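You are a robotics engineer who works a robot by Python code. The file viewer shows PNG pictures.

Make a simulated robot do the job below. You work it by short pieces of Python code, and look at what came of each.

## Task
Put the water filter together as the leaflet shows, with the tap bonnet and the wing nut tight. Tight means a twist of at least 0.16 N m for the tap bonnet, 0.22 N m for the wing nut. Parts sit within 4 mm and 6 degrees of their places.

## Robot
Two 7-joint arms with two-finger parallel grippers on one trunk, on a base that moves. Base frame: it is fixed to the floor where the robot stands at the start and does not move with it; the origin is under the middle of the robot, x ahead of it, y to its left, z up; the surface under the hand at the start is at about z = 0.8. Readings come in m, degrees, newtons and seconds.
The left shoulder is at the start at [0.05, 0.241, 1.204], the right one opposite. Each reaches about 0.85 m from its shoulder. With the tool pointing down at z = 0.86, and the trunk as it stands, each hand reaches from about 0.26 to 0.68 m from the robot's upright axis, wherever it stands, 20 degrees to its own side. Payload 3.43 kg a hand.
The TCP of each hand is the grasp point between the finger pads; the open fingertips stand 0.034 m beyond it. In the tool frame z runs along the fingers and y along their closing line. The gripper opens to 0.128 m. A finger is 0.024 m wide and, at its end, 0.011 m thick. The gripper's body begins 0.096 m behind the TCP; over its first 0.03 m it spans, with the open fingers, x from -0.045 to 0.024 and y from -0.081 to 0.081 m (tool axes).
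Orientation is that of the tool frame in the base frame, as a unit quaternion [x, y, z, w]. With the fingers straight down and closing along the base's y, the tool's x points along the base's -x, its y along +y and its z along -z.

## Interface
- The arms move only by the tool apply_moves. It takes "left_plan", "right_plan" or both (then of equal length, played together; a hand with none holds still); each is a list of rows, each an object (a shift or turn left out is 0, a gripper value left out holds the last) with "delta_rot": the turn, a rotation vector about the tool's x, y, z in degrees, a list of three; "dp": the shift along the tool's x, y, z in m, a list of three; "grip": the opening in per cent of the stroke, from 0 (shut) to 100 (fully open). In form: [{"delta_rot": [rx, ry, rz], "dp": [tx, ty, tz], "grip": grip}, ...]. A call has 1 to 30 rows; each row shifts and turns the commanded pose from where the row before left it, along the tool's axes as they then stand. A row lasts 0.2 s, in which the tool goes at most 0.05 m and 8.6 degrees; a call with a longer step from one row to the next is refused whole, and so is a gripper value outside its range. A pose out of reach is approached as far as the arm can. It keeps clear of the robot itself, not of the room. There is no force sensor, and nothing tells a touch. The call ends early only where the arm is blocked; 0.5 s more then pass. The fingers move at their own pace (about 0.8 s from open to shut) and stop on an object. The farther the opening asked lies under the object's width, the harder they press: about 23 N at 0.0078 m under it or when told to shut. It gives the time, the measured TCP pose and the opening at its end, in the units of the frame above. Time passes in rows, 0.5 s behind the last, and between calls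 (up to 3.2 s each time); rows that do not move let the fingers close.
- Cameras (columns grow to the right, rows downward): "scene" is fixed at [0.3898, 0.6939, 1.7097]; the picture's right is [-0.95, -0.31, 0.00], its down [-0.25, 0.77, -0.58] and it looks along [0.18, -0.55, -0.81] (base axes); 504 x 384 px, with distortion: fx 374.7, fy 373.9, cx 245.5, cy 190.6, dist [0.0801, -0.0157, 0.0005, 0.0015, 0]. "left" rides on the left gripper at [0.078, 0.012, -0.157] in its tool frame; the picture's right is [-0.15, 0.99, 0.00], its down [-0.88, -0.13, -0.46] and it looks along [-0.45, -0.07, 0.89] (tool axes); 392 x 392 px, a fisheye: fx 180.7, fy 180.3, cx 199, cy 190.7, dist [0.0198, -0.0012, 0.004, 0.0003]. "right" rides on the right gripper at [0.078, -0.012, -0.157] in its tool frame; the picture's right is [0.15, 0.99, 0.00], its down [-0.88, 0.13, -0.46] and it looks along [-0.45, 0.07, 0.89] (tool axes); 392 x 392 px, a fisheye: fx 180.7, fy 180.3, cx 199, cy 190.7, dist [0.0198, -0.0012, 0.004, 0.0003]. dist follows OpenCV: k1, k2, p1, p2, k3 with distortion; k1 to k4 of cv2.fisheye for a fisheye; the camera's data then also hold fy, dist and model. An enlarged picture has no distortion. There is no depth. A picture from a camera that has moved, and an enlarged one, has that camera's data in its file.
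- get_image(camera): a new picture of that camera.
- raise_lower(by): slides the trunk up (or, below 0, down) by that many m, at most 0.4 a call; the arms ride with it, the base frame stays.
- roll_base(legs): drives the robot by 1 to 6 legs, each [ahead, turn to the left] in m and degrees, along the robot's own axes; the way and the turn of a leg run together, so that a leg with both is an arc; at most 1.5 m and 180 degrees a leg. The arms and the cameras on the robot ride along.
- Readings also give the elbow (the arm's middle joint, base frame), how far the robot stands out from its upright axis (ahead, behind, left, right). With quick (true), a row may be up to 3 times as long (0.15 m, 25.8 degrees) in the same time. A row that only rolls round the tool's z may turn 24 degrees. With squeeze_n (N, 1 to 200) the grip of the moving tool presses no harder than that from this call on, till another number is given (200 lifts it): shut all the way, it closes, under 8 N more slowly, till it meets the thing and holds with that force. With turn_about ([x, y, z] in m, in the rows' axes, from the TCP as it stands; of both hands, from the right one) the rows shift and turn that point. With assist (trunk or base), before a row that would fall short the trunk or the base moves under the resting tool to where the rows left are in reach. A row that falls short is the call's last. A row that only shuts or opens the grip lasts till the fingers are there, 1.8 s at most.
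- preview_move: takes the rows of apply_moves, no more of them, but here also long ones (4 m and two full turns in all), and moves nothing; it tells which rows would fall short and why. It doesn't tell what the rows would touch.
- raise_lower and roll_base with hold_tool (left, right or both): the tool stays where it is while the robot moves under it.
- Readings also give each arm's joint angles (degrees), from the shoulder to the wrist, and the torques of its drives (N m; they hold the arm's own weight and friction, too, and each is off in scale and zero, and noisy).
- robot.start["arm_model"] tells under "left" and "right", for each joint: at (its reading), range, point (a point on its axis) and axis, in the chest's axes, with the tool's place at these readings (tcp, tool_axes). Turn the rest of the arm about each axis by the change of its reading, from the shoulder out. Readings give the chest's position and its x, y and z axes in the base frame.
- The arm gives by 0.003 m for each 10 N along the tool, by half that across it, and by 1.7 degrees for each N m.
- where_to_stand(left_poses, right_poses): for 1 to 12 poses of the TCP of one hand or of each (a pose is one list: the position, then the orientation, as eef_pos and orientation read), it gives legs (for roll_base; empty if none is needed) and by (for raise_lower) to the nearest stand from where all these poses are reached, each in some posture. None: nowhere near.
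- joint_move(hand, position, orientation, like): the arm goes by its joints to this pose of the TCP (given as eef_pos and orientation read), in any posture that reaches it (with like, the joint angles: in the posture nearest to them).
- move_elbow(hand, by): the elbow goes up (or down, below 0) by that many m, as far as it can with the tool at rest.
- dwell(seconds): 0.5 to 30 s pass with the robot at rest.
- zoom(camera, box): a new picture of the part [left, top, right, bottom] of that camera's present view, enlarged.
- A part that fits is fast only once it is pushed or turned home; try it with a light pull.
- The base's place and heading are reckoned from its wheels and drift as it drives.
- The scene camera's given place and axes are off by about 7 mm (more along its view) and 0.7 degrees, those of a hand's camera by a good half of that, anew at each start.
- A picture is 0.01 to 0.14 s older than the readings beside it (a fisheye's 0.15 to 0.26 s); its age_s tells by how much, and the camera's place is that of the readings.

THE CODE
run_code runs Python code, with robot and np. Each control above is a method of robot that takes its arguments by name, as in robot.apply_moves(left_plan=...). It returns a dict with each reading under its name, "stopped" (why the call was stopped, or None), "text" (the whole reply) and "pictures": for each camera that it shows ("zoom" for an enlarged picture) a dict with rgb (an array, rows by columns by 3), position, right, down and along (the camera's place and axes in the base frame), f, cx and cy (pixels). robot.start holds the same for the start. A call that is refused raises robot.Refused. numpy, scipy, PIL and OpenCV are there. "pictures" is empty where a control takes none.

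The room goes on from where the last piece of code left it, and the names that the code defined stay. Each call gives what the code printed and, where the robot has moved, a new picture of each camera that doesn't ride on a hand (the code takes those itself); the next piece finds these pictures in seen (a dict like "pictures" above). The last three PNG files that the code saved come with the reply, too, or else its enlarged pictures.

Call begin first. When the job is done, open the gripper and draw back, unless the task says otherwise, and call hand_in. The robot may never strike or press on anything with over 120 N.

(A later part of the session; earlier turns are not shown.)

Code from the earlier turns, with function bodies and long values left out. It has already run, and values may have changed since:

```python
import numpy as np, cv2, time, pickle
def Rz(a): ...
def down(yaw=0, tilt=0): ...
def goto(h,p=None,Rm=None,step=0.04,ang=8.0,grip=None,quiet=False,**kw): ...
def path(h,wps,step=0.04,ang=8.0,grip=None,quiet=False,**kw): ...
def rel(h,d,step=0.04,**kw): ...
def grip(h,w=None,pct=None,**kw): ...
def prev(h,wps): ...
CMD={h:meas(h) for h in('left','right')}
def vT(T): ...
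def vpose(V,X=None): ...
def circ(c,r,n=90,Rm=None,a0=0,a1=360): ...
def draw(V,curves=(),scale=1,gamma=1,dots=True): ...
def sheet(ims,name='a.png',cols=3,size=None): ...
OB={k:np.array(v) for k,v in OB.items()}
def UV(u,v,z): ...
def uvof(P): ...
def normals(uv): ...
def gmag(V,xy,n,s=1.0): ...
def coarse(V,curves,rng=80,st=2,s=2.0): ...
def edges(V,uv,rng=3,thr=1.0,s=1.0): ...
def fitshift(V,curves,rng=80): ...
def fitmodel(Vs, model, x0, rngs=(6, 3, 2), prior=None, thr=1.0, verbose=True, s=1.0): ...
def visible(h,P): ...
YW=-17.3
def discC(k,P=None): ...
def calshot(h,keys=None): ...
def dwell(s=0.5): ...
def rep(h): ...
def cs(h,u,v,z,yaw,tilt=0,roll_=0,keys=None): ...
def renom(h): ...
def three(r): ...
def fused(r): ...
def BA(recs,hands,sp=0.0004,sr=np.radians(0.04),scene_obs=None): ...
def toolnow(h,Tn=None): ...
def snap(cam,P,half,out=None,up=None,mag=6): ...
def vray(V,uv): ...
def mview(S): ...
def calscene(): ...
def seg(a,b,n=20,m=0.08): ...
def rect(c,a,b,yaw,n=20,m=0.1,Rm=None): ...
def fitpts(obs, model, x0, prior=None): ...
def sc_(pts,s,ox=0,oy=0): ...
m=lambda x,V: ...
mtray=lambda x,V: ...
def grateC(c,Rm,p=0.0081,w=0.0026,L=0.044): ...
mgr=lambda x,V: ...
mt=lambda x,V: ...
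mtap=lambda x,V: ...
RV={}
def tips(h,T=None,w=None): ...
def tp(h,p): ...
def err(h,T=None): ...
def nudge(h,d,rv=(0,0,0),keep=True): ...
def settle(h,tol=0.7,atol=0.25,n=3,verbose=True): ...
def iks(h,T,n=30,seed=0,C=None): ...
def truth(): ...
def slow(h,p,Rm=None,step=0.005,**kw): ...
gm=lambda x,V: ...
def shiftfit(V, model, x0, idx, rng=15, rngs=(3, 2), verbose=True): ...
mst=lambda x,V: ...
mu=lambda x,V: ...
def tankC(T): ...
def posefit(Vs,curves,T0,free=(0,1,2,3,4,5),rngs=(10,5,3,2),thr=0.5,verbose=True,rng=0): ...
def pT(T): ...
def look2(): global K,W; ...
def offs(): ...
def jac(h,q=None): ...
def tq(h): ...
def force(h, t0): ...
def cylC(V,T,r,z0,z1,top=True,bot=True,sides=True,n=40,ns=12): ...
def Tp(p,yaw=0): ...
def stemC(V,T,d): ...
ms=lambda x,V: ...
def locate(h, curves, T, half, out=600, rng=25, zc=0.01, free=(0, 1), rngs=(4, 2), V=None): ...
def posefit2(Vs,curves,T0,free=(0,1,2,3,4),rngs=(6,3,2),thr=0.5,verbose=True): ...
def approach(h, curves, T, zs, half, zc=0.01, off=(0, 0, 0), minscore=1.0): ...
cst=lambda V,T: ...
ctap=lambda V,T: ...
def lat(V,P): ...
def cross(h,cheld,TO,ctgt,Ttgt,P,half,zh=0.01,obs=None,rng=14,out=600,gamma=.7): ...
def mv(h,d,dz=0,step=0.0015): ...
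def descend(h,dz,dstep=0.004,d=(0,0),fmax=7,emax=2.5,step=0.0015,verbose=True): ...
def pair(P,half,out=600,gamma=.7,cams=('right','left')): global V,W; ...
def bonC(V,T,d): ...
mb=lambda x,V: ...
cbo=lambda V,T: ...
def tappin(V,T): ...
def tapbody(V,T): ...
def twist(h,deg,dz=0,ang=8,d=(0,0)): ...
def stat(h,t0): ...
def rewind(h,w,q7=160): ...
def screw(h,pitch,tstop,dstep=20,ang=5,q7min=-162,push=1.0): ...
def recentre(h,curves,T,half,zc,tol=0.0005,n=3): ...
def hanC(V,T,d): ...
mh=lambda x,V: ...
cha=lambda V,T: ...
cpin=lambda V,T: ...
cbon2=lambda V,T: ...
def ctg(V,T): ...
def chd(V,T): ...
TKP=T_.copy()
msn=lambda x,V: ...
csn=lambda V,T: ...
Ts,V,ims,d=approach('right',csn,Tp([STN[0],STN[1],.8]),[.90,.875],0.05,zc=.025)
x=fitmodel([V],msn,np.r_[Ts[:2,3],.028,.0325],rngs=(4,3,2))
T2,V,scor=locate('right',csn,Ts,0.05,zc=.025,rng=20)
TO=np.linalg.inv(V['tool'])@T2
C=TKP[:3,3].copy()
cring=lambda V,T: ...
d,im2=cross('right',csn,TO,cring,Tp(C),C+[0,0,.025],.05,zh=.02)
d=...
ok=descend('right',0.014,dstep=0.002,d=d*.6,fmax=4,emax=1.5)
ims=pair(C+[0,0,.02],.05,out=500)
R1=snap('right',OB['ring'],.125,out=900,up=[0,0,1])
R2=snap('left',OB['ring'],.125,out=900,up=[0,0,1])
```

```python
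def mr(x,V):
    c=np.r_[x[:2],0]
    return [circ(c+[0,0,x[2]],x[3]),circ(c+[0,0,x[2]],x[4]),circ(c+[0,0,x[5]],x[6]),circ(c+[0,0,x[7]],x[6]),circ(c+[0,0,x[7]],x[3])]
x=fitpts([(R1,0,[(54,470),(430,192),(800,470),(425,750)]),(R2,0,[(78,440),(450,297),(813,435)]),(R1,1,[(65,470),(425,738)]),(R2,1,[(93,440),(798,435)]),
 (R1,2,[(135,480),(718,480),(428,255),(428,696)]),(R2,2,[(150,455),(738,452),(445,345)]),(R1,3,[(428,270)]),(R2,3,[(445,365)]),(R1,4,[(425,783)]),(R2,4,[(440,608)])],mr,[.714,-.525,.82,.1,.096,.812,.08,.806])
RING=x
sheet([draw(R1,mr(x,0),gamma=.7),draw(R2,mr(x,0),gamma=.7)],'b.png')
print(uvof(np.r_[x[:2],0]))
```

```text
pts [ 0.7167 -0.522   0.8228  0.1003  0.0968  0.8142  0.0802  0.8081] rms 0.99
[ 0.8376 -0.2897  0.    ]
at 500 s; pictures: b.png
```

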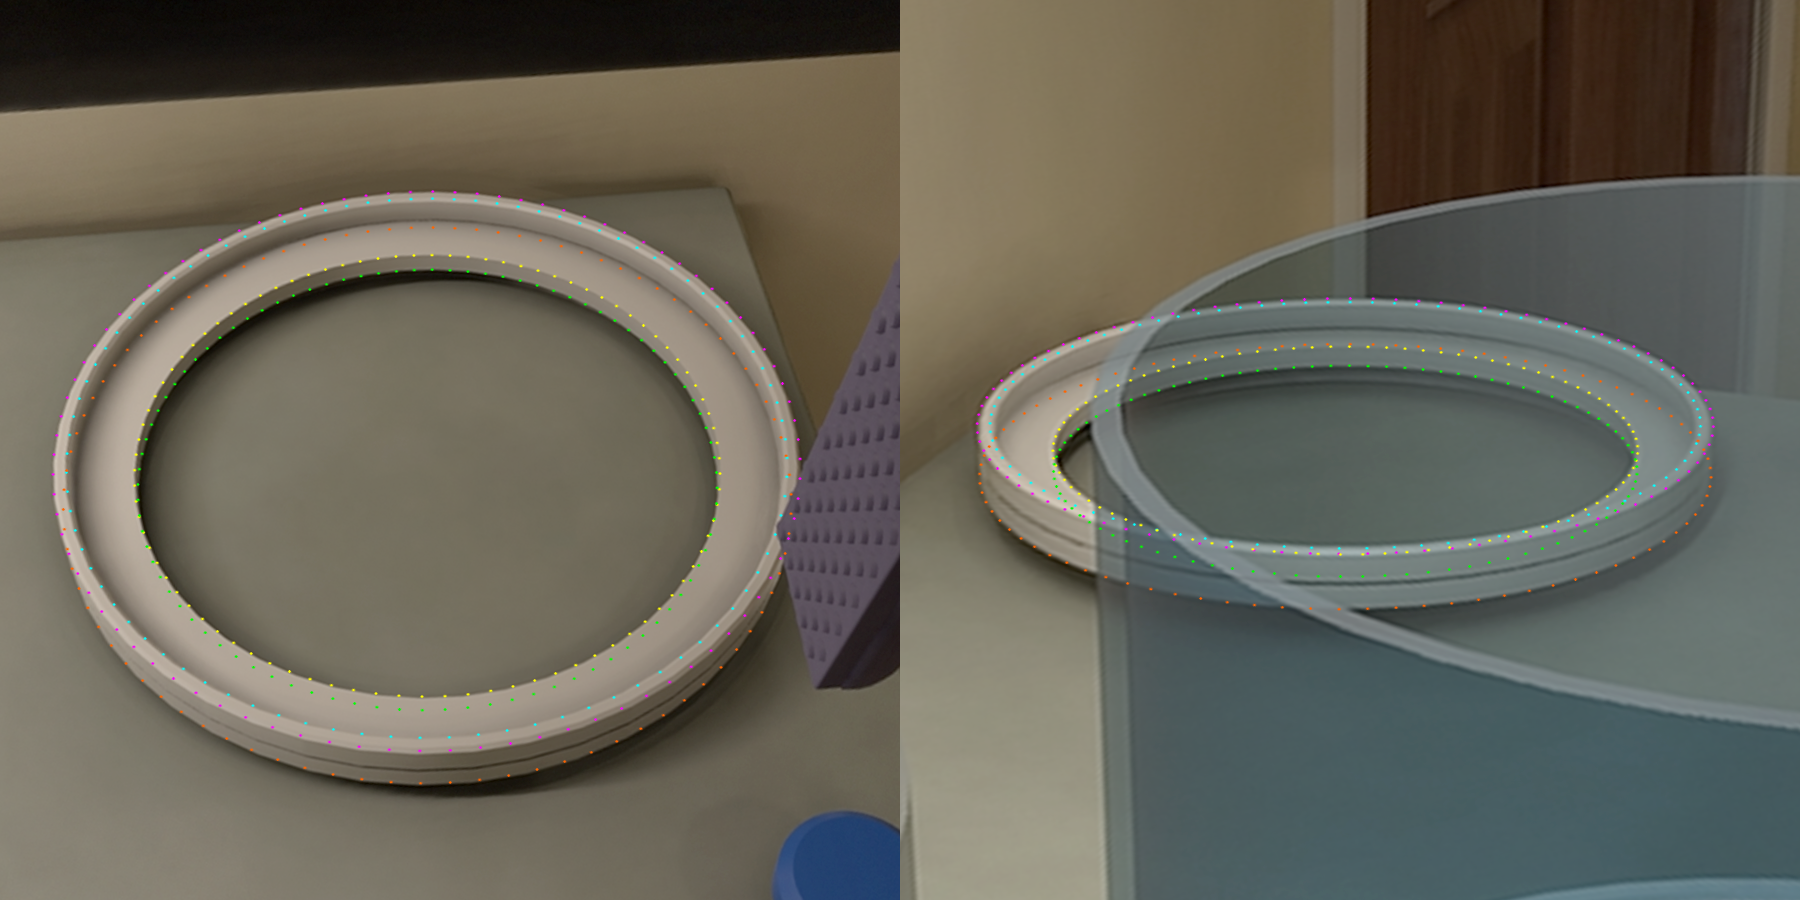

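```python
def colC(V,T):
    f=lambda p:np.asarray(p)@T[:3,:3].T+T[:3,3]
    return [f(circ([0,0,.0225],.1002)),f(circ([0,0,.0225],.0967)),f(circ([0,0,.0142],.0802))]
Tc=Tp([RING[0],RING[1],.8]);off=-Rz(-17.0)@[.0898,0,0]
gp=Tc[:3,3]+off
print(prev('right',[(gp+[0,0,.12],down(-107)),(gp+[0,0,.0375],None)]))
goto('right',gp+[0,0,.12],down(-107),step=0.02,grip=32)
Ts,V,ims,d=approach('right',colC,Tc,[.885,.862],0.13,zc=.02,off=off)
sheet(ims)
```

```text
every row is in reach
right pos [ 0.6318 -0.4961  0.9209] yaw -107.1 z [-0.005  0.004 -1.   ] err mm [ 0.9 -0.4  0.9] deg [ 0.21  0.3  -0.09] w 0.0410 q [ 84  33 -87  40 -93  86 -84]
  z 0.8845 part [ 0.713  -0.5213  0.8   ] part-tool mm [-3.3 -1. ] score 3.0
  z 0.8618 part [ 0.7142 -0.522   0.8   ] part-tool mm [0.4 0.3] score 3.1
at 507 s; pictures: scene, a.png
```

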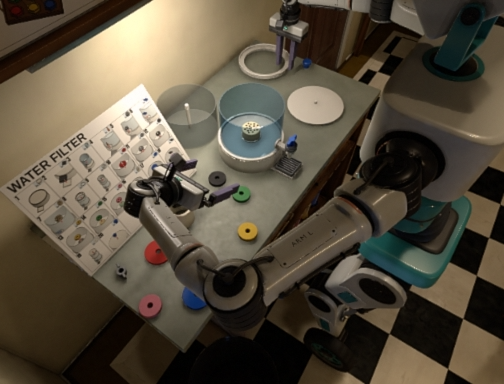

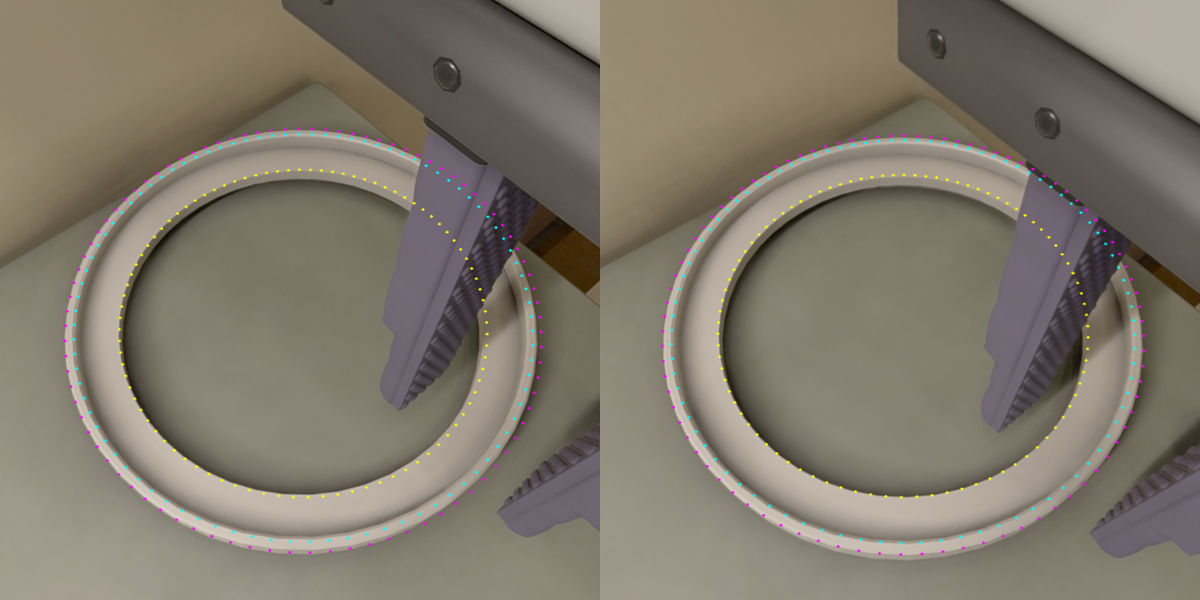

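```python
slow('right',np.r_[CMD['right'][:2,3],.8375],step=0.004);dwell()
V=snap('right',Ts[:3,3]+[0,0,.02],.13,out=900,up=[0,0,1])
x=fitmodel([V],lambda x,V:[circ(np.r_[x[:2],.8222],x[2]),circ(np.r_[x[:2],.8222],x[3]),circ(np.r_[x[:2],.8139],x[4])],np.r_[Ts[:2,3],.0995,.096,.0797],rngs=(5,3,2))
CD=x[2:].copy()
def colC(V,T):
    f=lambda p:np.asarray(p)@T[:3,:3].T+T[:3,3]
    return [f(circ([0,0,.0222],CD[0])),f(circ([0,0,.0222],CD[1])),f(circ([0,0,.0139],CD[2]))]
Ts=Tp([x[0],x[1],.8]);print('part-tool',Ts[:3,3]+off-V['tool'][:3,3])
grip('right',w=0.028);grip('right',pct=0);dwell()
rel('right',[0,0,.025],step=0.004);dwell(1)
V=snap('right',Ts[:3,3]+[0,0,.045],.13,out=900,up=[0,0,1]);W=snap('left',Ts[:3,3]+[0,0,.045],.13,out=900,up=[0,0,1])
T2=posefit2([V],colC,Tp(Ts[:3,3]+[0,0,.025]),rngs=(12,8,5,3,2));print(pT(T2))
sheet([draw(X_,colC(X_,T2),gamma=.7) for X_ in(V,W)])
```

```text
right pos [ 0.6295 -0.4961  0.8357] yaw -106.8 z [-0.002 -0.001 -1.   ] err mm [ 1.   0.3 -1.8] deg [-0.07  0.09  0.17] w 0.0410 q [ 76  29 -88  32 -93  78 -88]
  fit [ 0.7138 -0.5212  0.0994  0.0952  0.0795] res [['0.21/72', '0.38/74', '0.33/84']]
part-tool [-0.0007  0.0007 -0.0354]
right width 0.028
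right width 0.0208
right pos [ 0.6301 -0.4958  0.8639] yaw -106.9 z [-0.004 -0.001 -1.   ] err mm [1.6 0.6 1.4] deg [-0.04  0.25  0.07] w 0.0203 q [ 79  31 -88  35 -93  81 -86]
  fit [ 1.3213  0.491   1.5725 -0.0538  0.2782] res [['0.20/76', '0.39/76', '0.28/81']]
p [ 0.7151 -0.5207  0.8266] yaw 0.00 tilt [0.28 0.05]
at 514 s; pictures: scene, a.png
```

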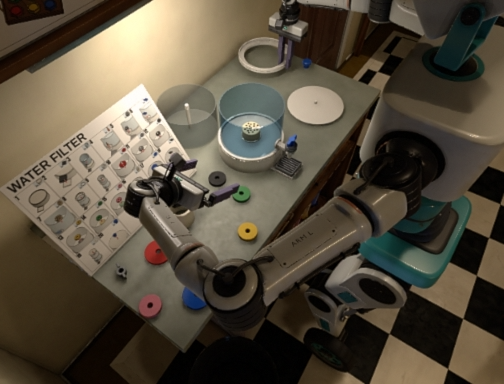

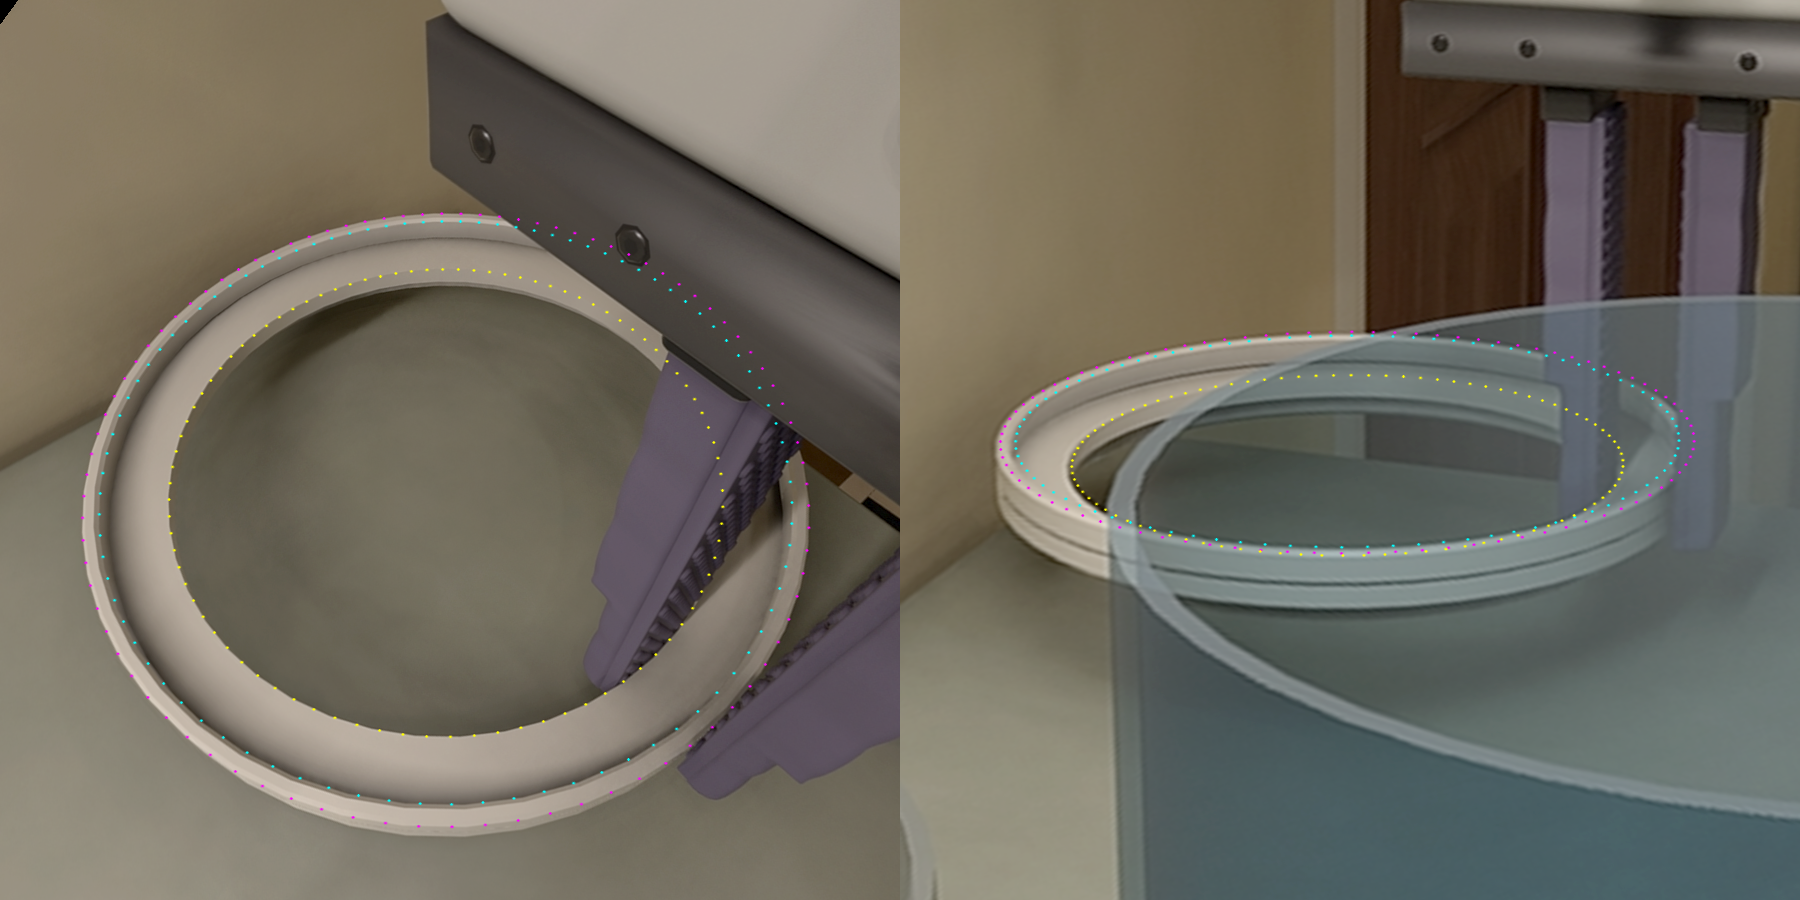

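```python
TO=np.linalg.inv(V['tool'])@T2
rimC=lambda V,T:[circ(T[:3,3]+[0,0,.1314],.0945),circ(T[:3,3]+[0,0,.1314],.091)]
Tg=Tp(np.r_[C[:2],1.02])@np.linalg.inv(TO);print(pT(Tg))
p0=CMD['right'][:3,3]
path('right',[(p0+[0,0,.06],None),(UV(.70,-.28,1.065),None),(UV(.56,-.05,1.065),None),(Tg[:3,3],Tg[:3,:3])],step=0.02)
slow('right',Tg[:3,3]+[0,0,-.012],step=0.003);dwell()
d,ims=cross('right',colC,TO,rimC,Tp(C),np.r_[C[:2],1.0],.125,zh=.02,out=900,rng=8)
sheet(ims)
```

```text
p [ 0.5436 -0.0626  1.0555] yaw -106.86 tilt [-0.05  0.08]
right pos [ 0.5447 -0.0624  1.0549] yaw -106.8 z [-0.003  0.    -1.   ] err mm [ 1.1  0.2 -0.6] deg [-0.05  0.11  0.03] w 0.0203 q [ 99  12 -84  94 -81  97  -7]
right pos [ 0.5463 -0.0621  1.0439] yaw -106.8 z [-0.004  0.002 -1.   ] err mm [2.7 0.5 0.4] deg [0.04 0.18 0.03] w 0.0203 q [ 98  12 -85  95 -82  96  -7]
  target-held mm [-2.37  0.24] own view [-2.5   0.43] held z 1.0080 err [1.6 0.5 0. ] [-0.   0.1 -0. ]
at 523 s; pictures: scene, a.png
```

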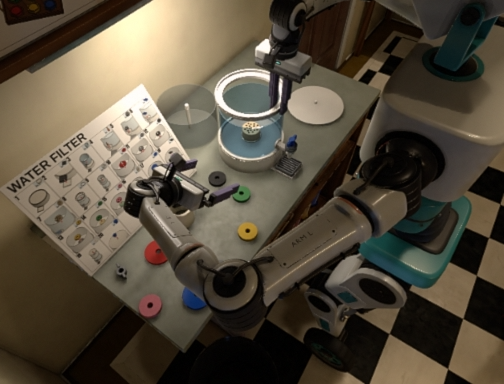

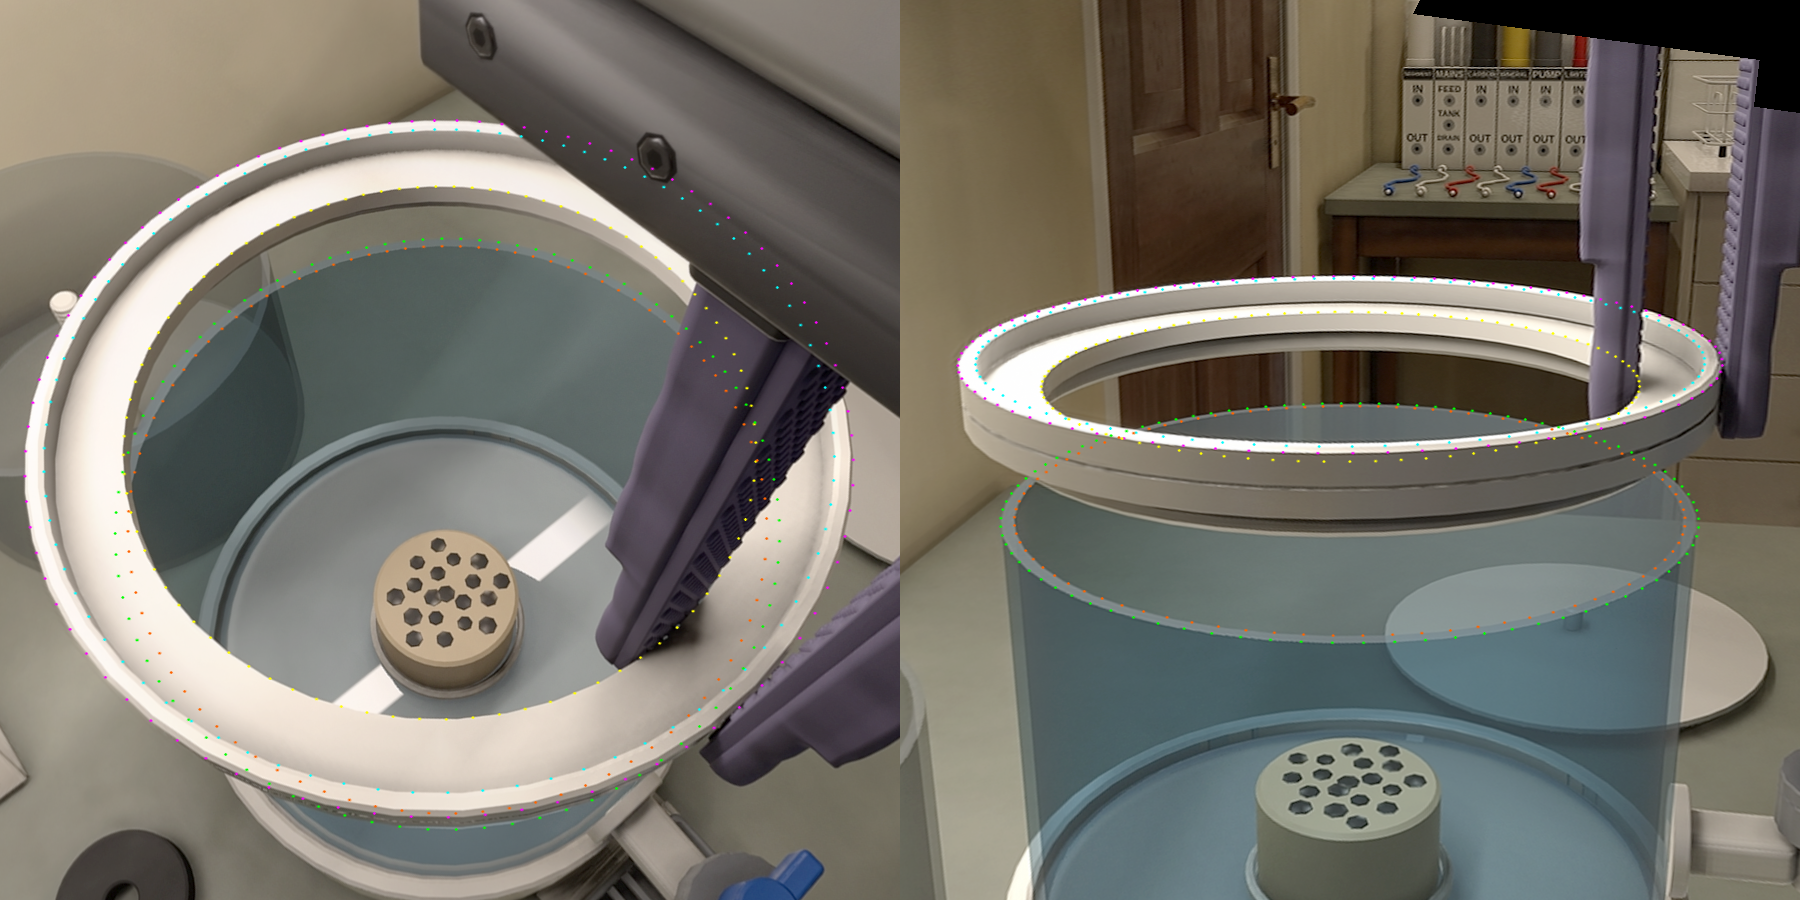

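```python
rimC2=lambda V,T:rimC(V,T)+(cring(V,T)[:1] if V['cam']=='right' else [])
mv('right',d*.9,-0.016,step=0.002)
for i in range(4):
    d,ims=cross('right',colC,TO,rimC2,Tp(C),np.r_[C[:2],0.985],.125,zh=.02,out=900,rng=6)
    if np.linalg.norm(d)<0.0006: break
    mv('right',d*0.8)
sheet(ims)
```

```text
target-held mm [-0.24 -1.72] own view [ 0.48 -2.82] held z 0.9904 err [ 1.4  1.1 -1.4] [ 0.1  0.1 -0.1]
  target-held mm [0.14 1.9 ] own view [0.33 1.62] held z 0.9913 err [ 2.3  0.6 -0.5] [0.  0.1 0. ]
  target-held mm [-0.05 -2.61] own view [ 0.58 -3.58] held z 0.9914 err [ 1.5  0.7 -0.5] [ 0.   0.1 -0.1]
  target-held mm [ 0.65 -0.98] own view [ 0.08 -0.13] held z 0.9915 err [ 0.9  0.2 -0.4] [-0.1  0.1 -0. ]
at 530 s; pictures: scene, a.png
```

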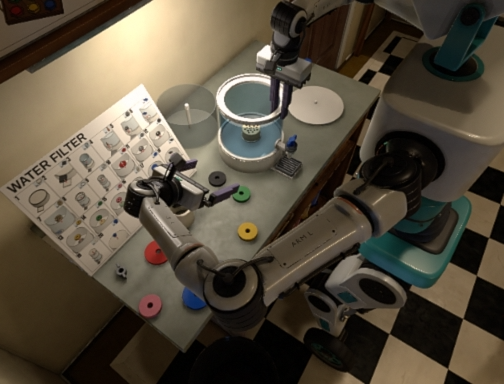

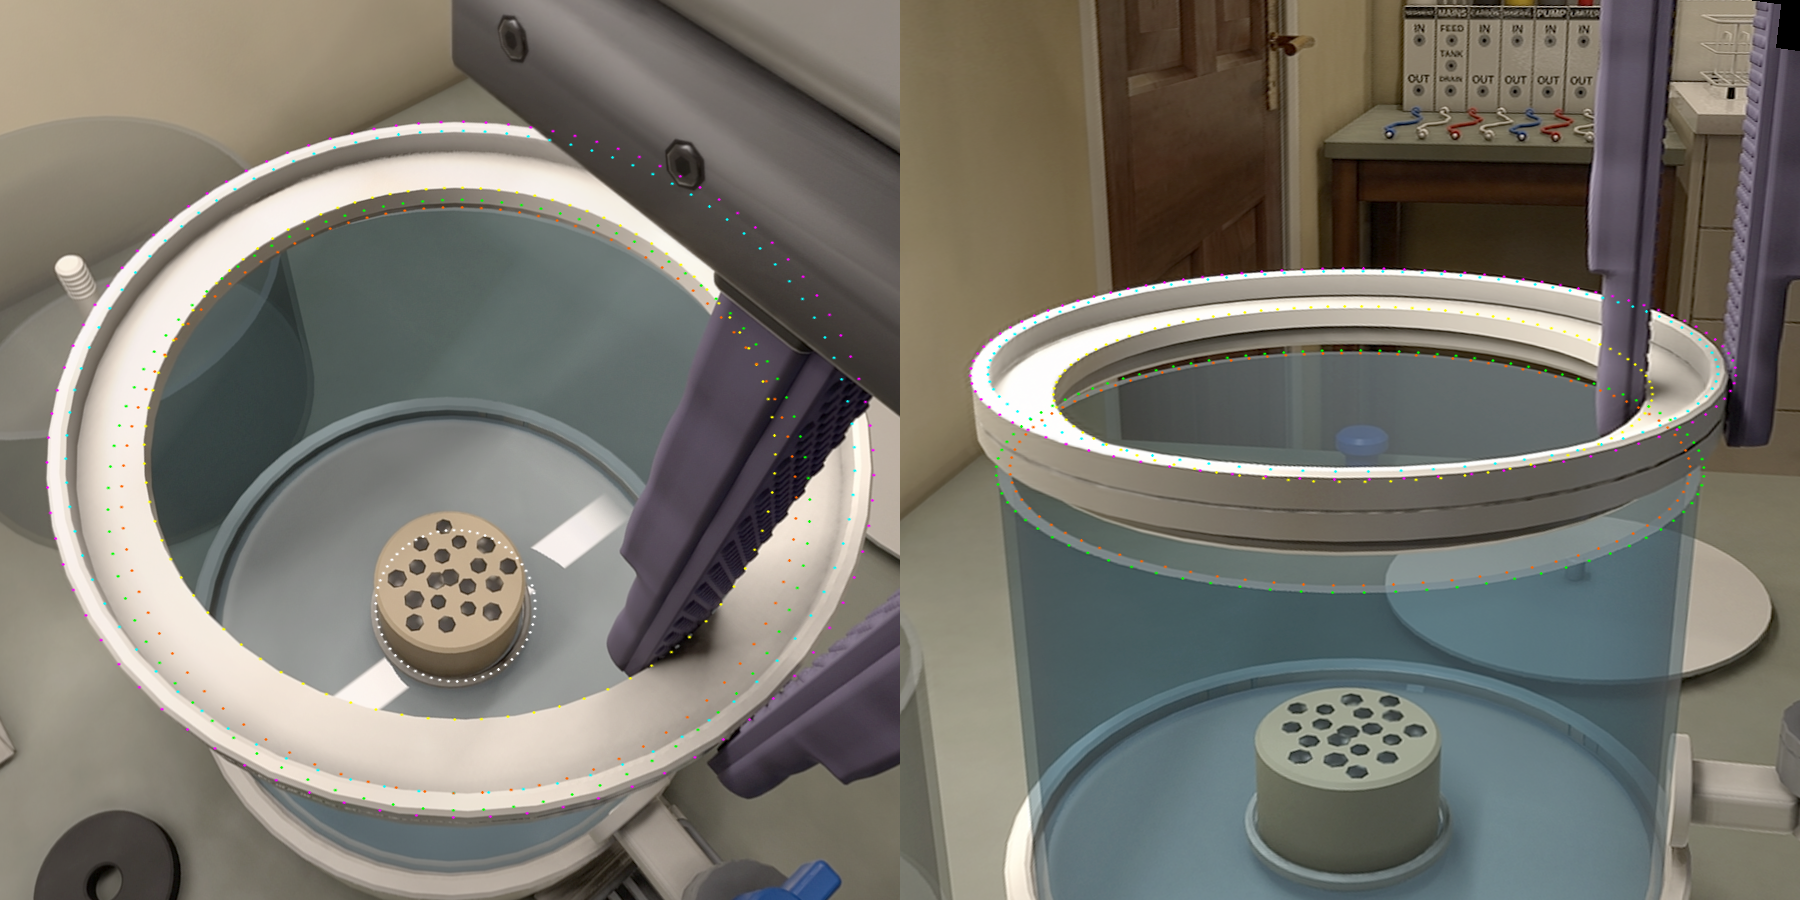

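```python
def arc(V,c,r,a0,a1,n=40):
    d=vpose(V)[1]-np.asarray(c);a=np.degrees(np.arctan2(d[1],d[0]));return circ(c,r,n,None,a+a0,a+a1)
def tankT(V,T):
    c=T[:3,3]
    if V['cam']=='right': return [arc(V,c+[0,0,.0095],.0317,-80,80),arc(V,c+[0,0,.008],.0957,110,250),arc(V,c+[0,0,.008],.103,110,250)]
    return cylC(V,T,.0945,.05,.125,top=False,bot=False)+[arc(V,c+[0,0,.1314],.0945,-70,70),arc(V,c+[0,0,.1314],.091,-70,70)]
for i in range(4):
    d,ims=cross('right',colC,TO,tankT,Tp(C),np.r_[C[:2],0.985],.125,zh=.02,out=900,rng=6)
    print((toolnow('right')@TO)[:3,3],C)
    if np.linalg.norm(d)<0.0006: break
    mv('right',d*0.8)
sheet(ims)
```

```text
target-held mm [0.86 3.95] own view [0.27 4.78] held z 0.9910 err [ 1.  -0.2 -0.9] [-0.   0.1  0.1]
[ 0.6283 -0.0904  0.991 ] [ 0.629  -0.0878  0.8554]
  target-held mm [-0.54  1.63] own view [-0.55  1.63] held z 0.9898 err [ 1.2  0.8 -2.2] [0. 0. 0.]
[ 0.6292 -0.0864  0.9898] [ 0.629  -0.0878  0.8554]
  target-held mm [-0.68 -0.84] own view [-0.87 -0.55] held z 0.9900 err [ 1.6  0.8 -1.9] [-0.   0.1 -0. ]
[ 0.6291 -0.0852  0.99  ] [ 0.629  -0.0878  0.8554]
  target-held mm [ 0.17 -0.61] own view [-0.35  0.17] held z 0.9912 err [ 2.1  0.5 -0.7] [-0.   0.1 -0. ]
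[ 0.629  -0.0861  0.9912] [ 0.629  -0.0878  0.8554]
at 535 s; pictures: scene, a.png
```

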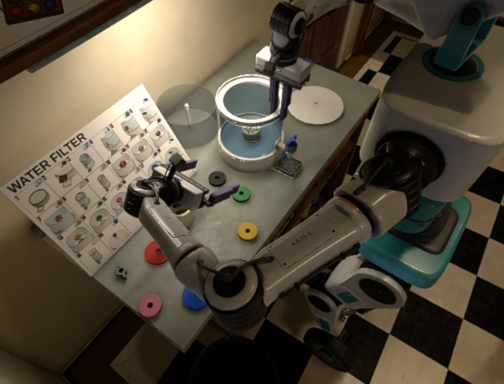

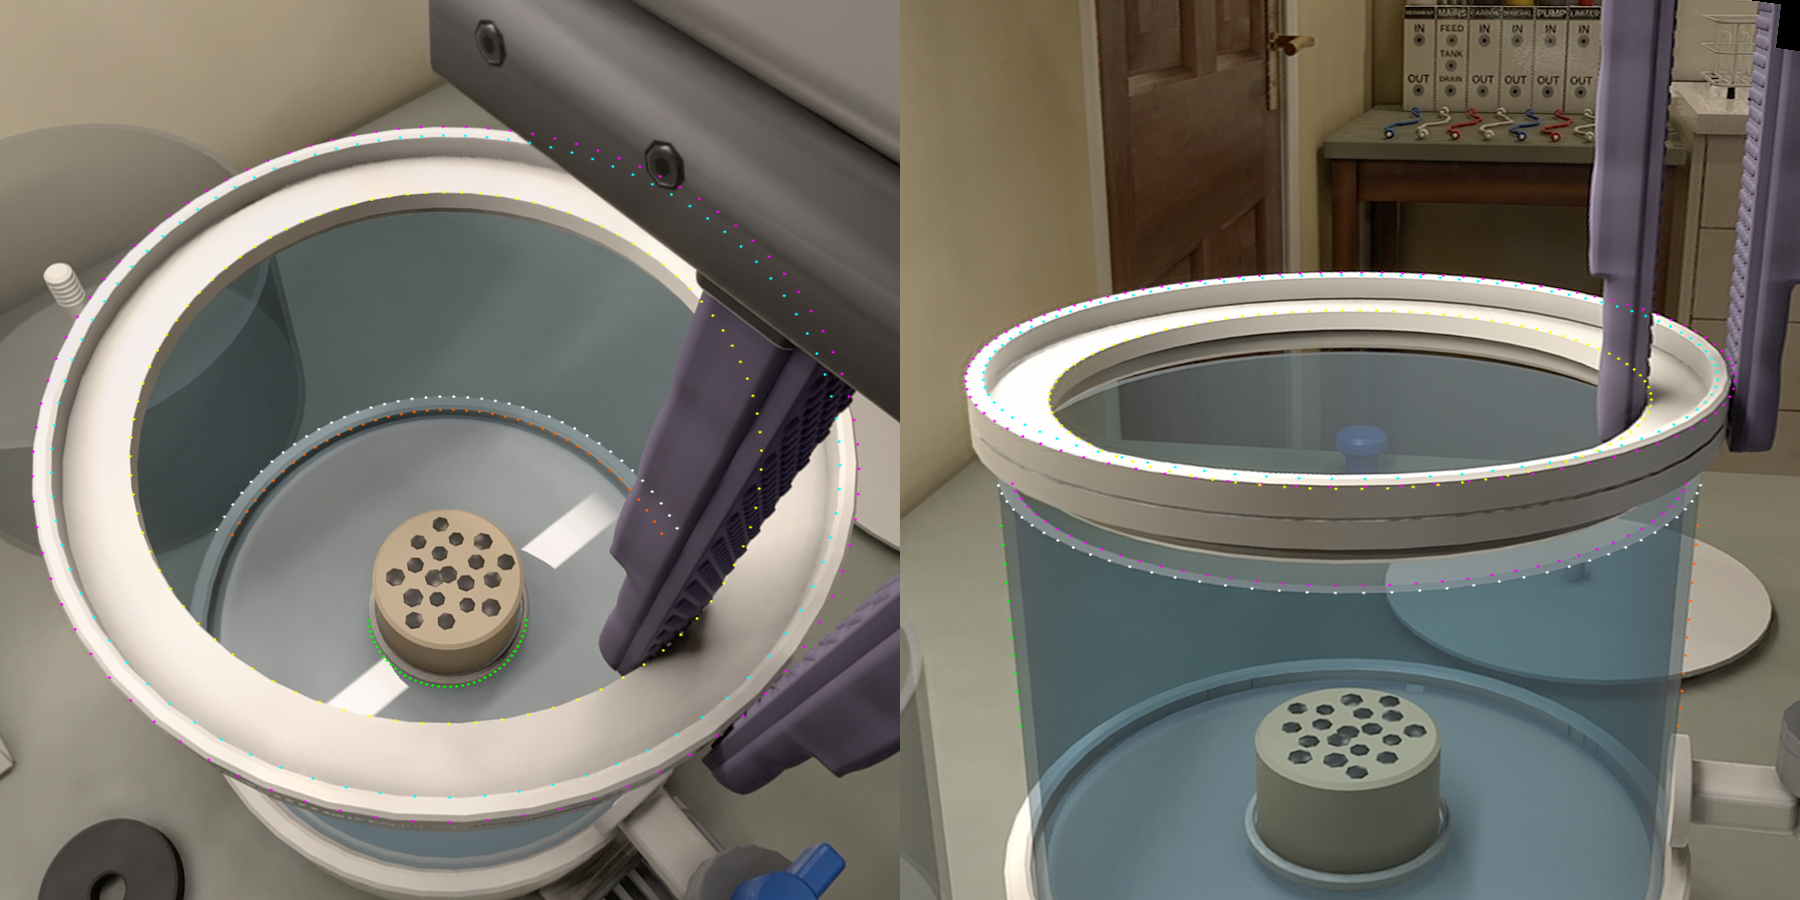

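```python
ok=descend('right',0.018,dstep=0.002,fmax=3,emax=2);print(ok,pT(toolnow('right')@TO))
ims=pair(np.r_[C[:2],0.985],.125,out=900)
T2=posefit2([V,W],colC,V['tool']@TO,rngs=(6,4,2));print(pT(T2));sheet(ims)
```

```text
down 2.0 z 1.0243 err [ 1.4  1.4 -1.2] [-0. -0. -0.] F [-0.9 -1.   0.7]
  down 4.0 z 1.0226 err [ 0.1  1.  -1. ] [ 0.   0.1 -0. ] F [ 1.2  0.3 -0.4]
  down 6.0 z 1.0202 err [ 1.3  0.1 -1.3] [ 0.1  0.  -0.1] F [0.5 0.4 0.2]
  down 8.0 z 1.0189 err [ 1.   1.1 -0.7] [0.1 0.1 0. ] F [ 0.6  0.7 -1.1]
  down 10.0 z 1.0153 err [ 1.   1.1 -2.2] [0. 0. 0.] F [-0.7  0.2 -0.3]
  down 12.0 z 1.0141 err [ 1.5  0.9 -1.5] [-0.1 -0.  -0.1] F [-0.  -1.   1.2]
  down 14.0 z 1.0137 err [1.5 0.7 0.1] [-0.2 -0.2 -0.1] F [1.2 0.6 2.8]
  down 16.0 z 1.0137 err [1.2 0.4 2.1] [-0.2 -0.2 -0. ] F [1.2 1.3 5.4]
False p [ 0.6285 -0.0868  0.9786] yaw -0.04 tilt [-0.24  0.22]
  fit [ 0.1582  0.0087 -0.8372  0.0852  0.0436] res [['0.33/79', '0.53/84', '0.49/86'], ['0.52/69', '1.24/62', '1.12/80']]
p [ 0.6287 -0.0868  0.9777] yaw -0.04 tilt [-0.19  0.14]
at 544 s; pictures: scene, a.png
```

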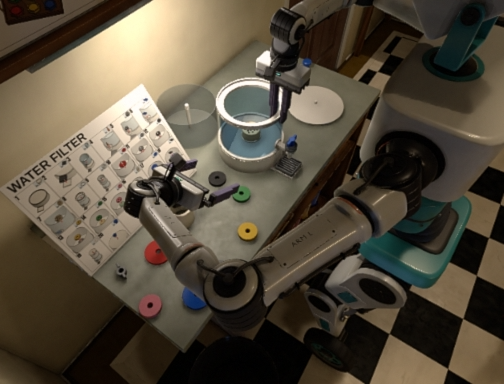

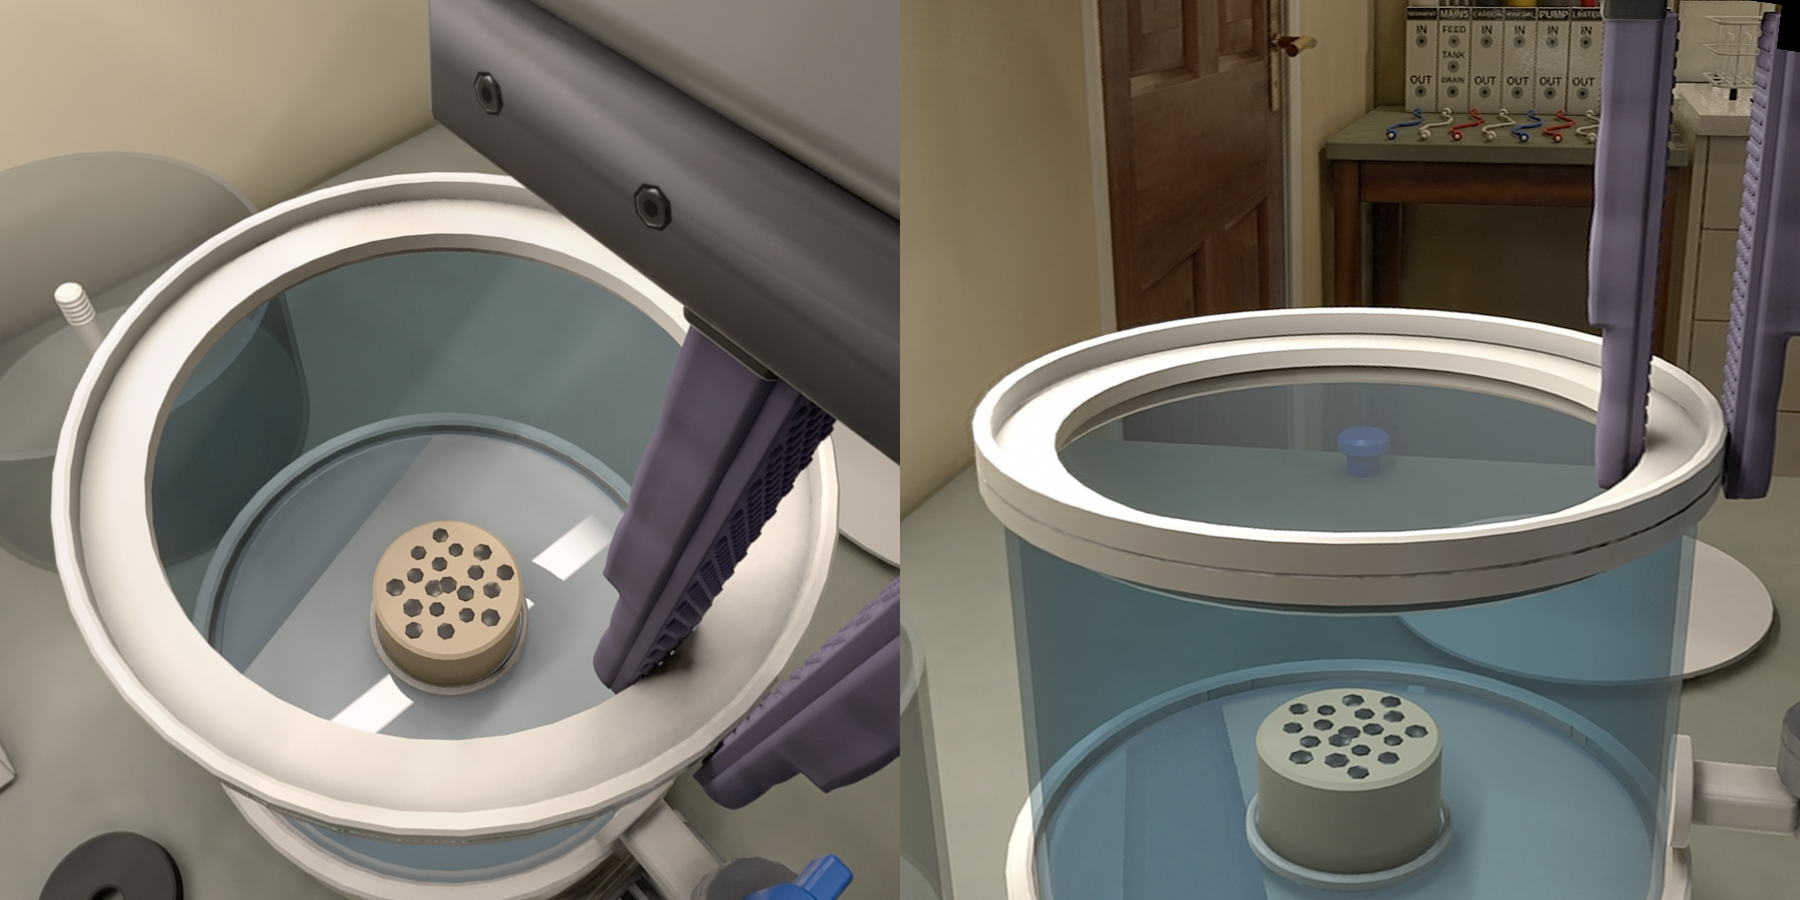

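```python
mv('right',[0,0],0.003);grip('right',w=0.036);rel('right',[0,0,.06],step=0.008);dwell()
V=snap('right',np.r_[C[:2],0.985],.125,out=900,up=[0,0,1]);W=snap('left',np.r_[C[:2],0.985],.125,out=900,up=[0,0,1])
COL=posefit2([V,W],colC,Tp(T2[:3,3]),rngs=(6,4,2));print(pT(COL))
OBSR2=(UV(.60,-.17,1.0),down(YW-90,-58))
path('right',[(UV(.53,-.08,1.08),down(YW-90,-15)),OBSR2],step=0.025,ang=6,grip=100)
RODP=np.array([.8498,-.1086,.9052])
Rg=down(YW-16+180,-28);tipz=0.876
pg=np.r_[RODP[:2],tipz]-0.032*Rg[:,2]-0.004*Rg[:,0]*0;print(pg,uvof(pg))
wl=[(UV(.52,.36,1.10),down(YW+110,-20)),(UV(.60,.26,1.10),down(YW+164,-20)),(pg+[-.02,.01,.17],Rg),(pg+[0,0,.06],Rg),(pg,Rg),(pg+[-.005,0,.215],Rg),(pg+np.r_[C[:2]-RODP[:2],.215],Rg),(pg+np.r_[C[:2]-RODP[:2],.19],Rg)]
print(prev('left',wl))
```

```text
right width 0.0365
right pos [ 0.5443 -0.0605  1.0742] yaw -106.7 z [-0.005 -0.004 -1.   ] err mm [ 2.6  1.3 -0.3] deg [-0.28  0.23  0.12] w 0.0365 q [100  11 -82  93 -79  99  -7]
  fit [-0.0447  0.6284  0.0339 -0.1522 -0.0059] res [['0.29/78', '0.28/86', '0.38/85'], ['1.09/67', '1.44/76', '0.82/78']]
p [ 0.6286 -0.0862  0.9778] yaw -0.00 tilt [-0.01  0.15]
right pos [ 0.5273 -0.3381  0.9991] yaw -107.4 z [ 0.254  0.809 -0.53 ] err mm [ 3.3 -0.4 -0.9] deg [ 0.   -0.02 -0.1 ] w 0.1276 q [ 62  67 -66  84 -42  75 -85]
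[ 0.8372 -0.1004  0.9043] [0.8297 0.1485 0.9043]
every row is in reach
at 552 s; pictures: scene, 2038_zoom.png, 2039_zoom.png, 2040_zoom.png
```

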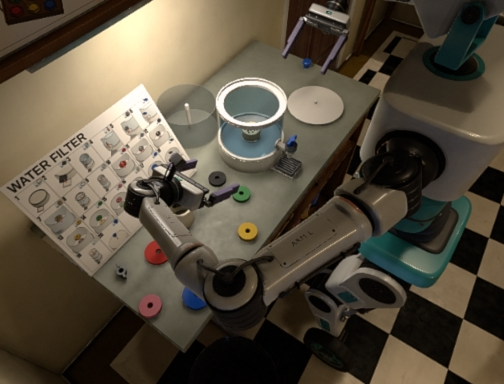

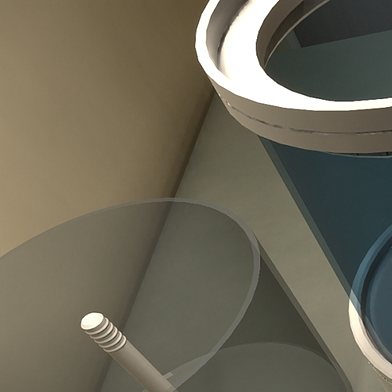

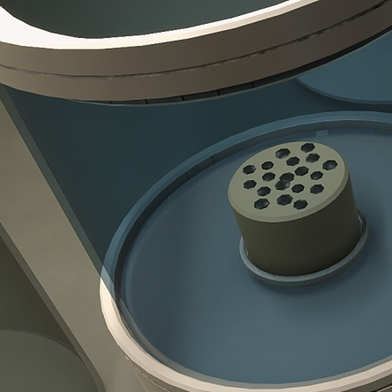

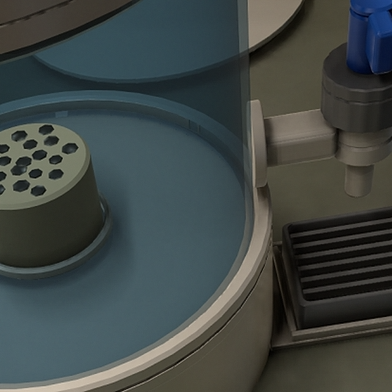

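```python
path('left',wl[:3],step=0.025,ang=7,grip=28)
slow('left',pg+[-.004,0,.075],step=0.008);dwell()
def upC(V,T):
    f=lambda p:np.asarray(p)@T[:3,:3].T+T[:3,3]
    return [f(circ([0,0,.1104],.0945)),f(circ([0,0,.1104],.091))]+cylC(V,T,.0061,.006,.085,top=False,bot=False)+[f(circ([0,0,.1040],.0062,30))]
Tu=Tp([RODP[0],RODP[1],.8])
V=snap('left',RODP+[0,0,-.01],.12,out=900);W=snap('right',UV(.78,.14,.97),.2,out=900,up=[0,0,1])
sheet([draw(V,upC(V,Tu),gamma=.7),draw(W,upC(W,Tu),gamma=.7)])
```

```text
left pos [ 0.8183 -0.0848  1.0733] yaw 147.0 z [ 0.391 -0.253 -0.885] err mm [ 1.1  5.6 -1. ] deg [0.15 0.2  0.28] w 0.0361 q [  96   15  -85   63 -102   75   33]
left pos [ 0.8345 -0.097   0.9806] yaw 147.1 z [ 0.392 -0.255 -0.884] err mm [1.3 3.4 1.3] deg [-0.01  0.13  0.37] w 0.0361 q [  88   12  -88   57 -107   65   32]
at 561 s; pictures: scene, a.png
```

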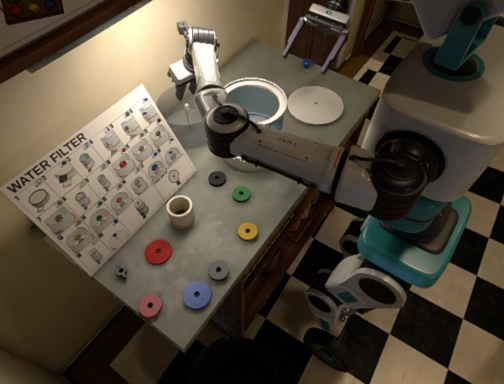

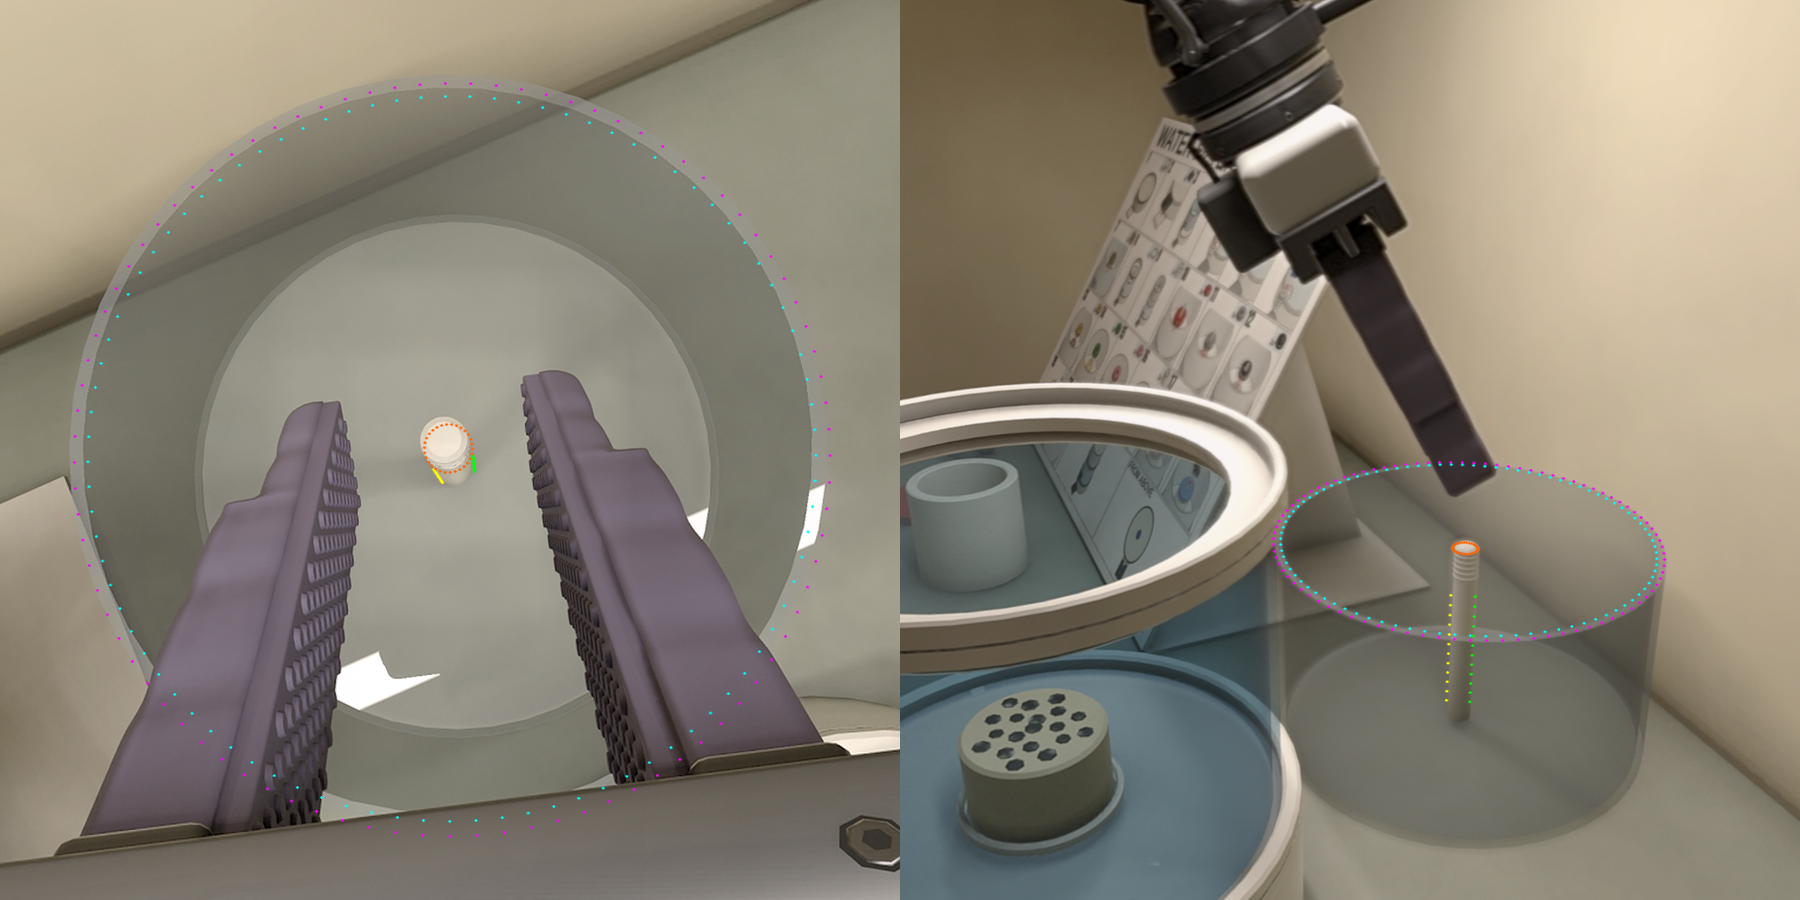

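```python
for tl in(18,20,22):
    Rg=down(YW-16+180,-tl);pg=np.r_[RODP[:2],tipz]-0.032*Rg[:,2]
    print(tl,prev('left',[(pg+[0,0,.07],Rg),(pg,Rg),(pg+[0,0,.1],Rg),(pg+[-.004,0,.215],Rg),(pg+np.r_[C[:2]-RODP[:2],.215],Rg)]))
T=toolnow('left');f=lambda p:np.asarray(p)@T[:3,:3].T+T[:3,3]
W=snap('right',f([-.02,0,-.13]),.1,out=800,up=[0,0,1]);S=snap('scene',f([-.02,0,-.13]),.12,out=800)
box=[f(seg([-.045,-.081,-.096],[-.045,.081,-.096],17,0)),f(seg([-.045,0,-.096],[-.045,0,-.196],11,0)),f(seg([.024,-.081,-.096],[.024,.081,-.096],17,0))]
sheet([draw(W,box,gamma=.5),draw(S,box,gamma=.5)])
```

```text
18 left hand would fall short: row 4 (row 4: the arm is stretched; short by 0.01 m and 0.0 degrees; another posture of the arm reaches the last pose; with assist the robot looks for a place from which the rows are in reach)
20 every row is in reach
22 every row is in reach
at 561 s; pictures: scene, a.png
```

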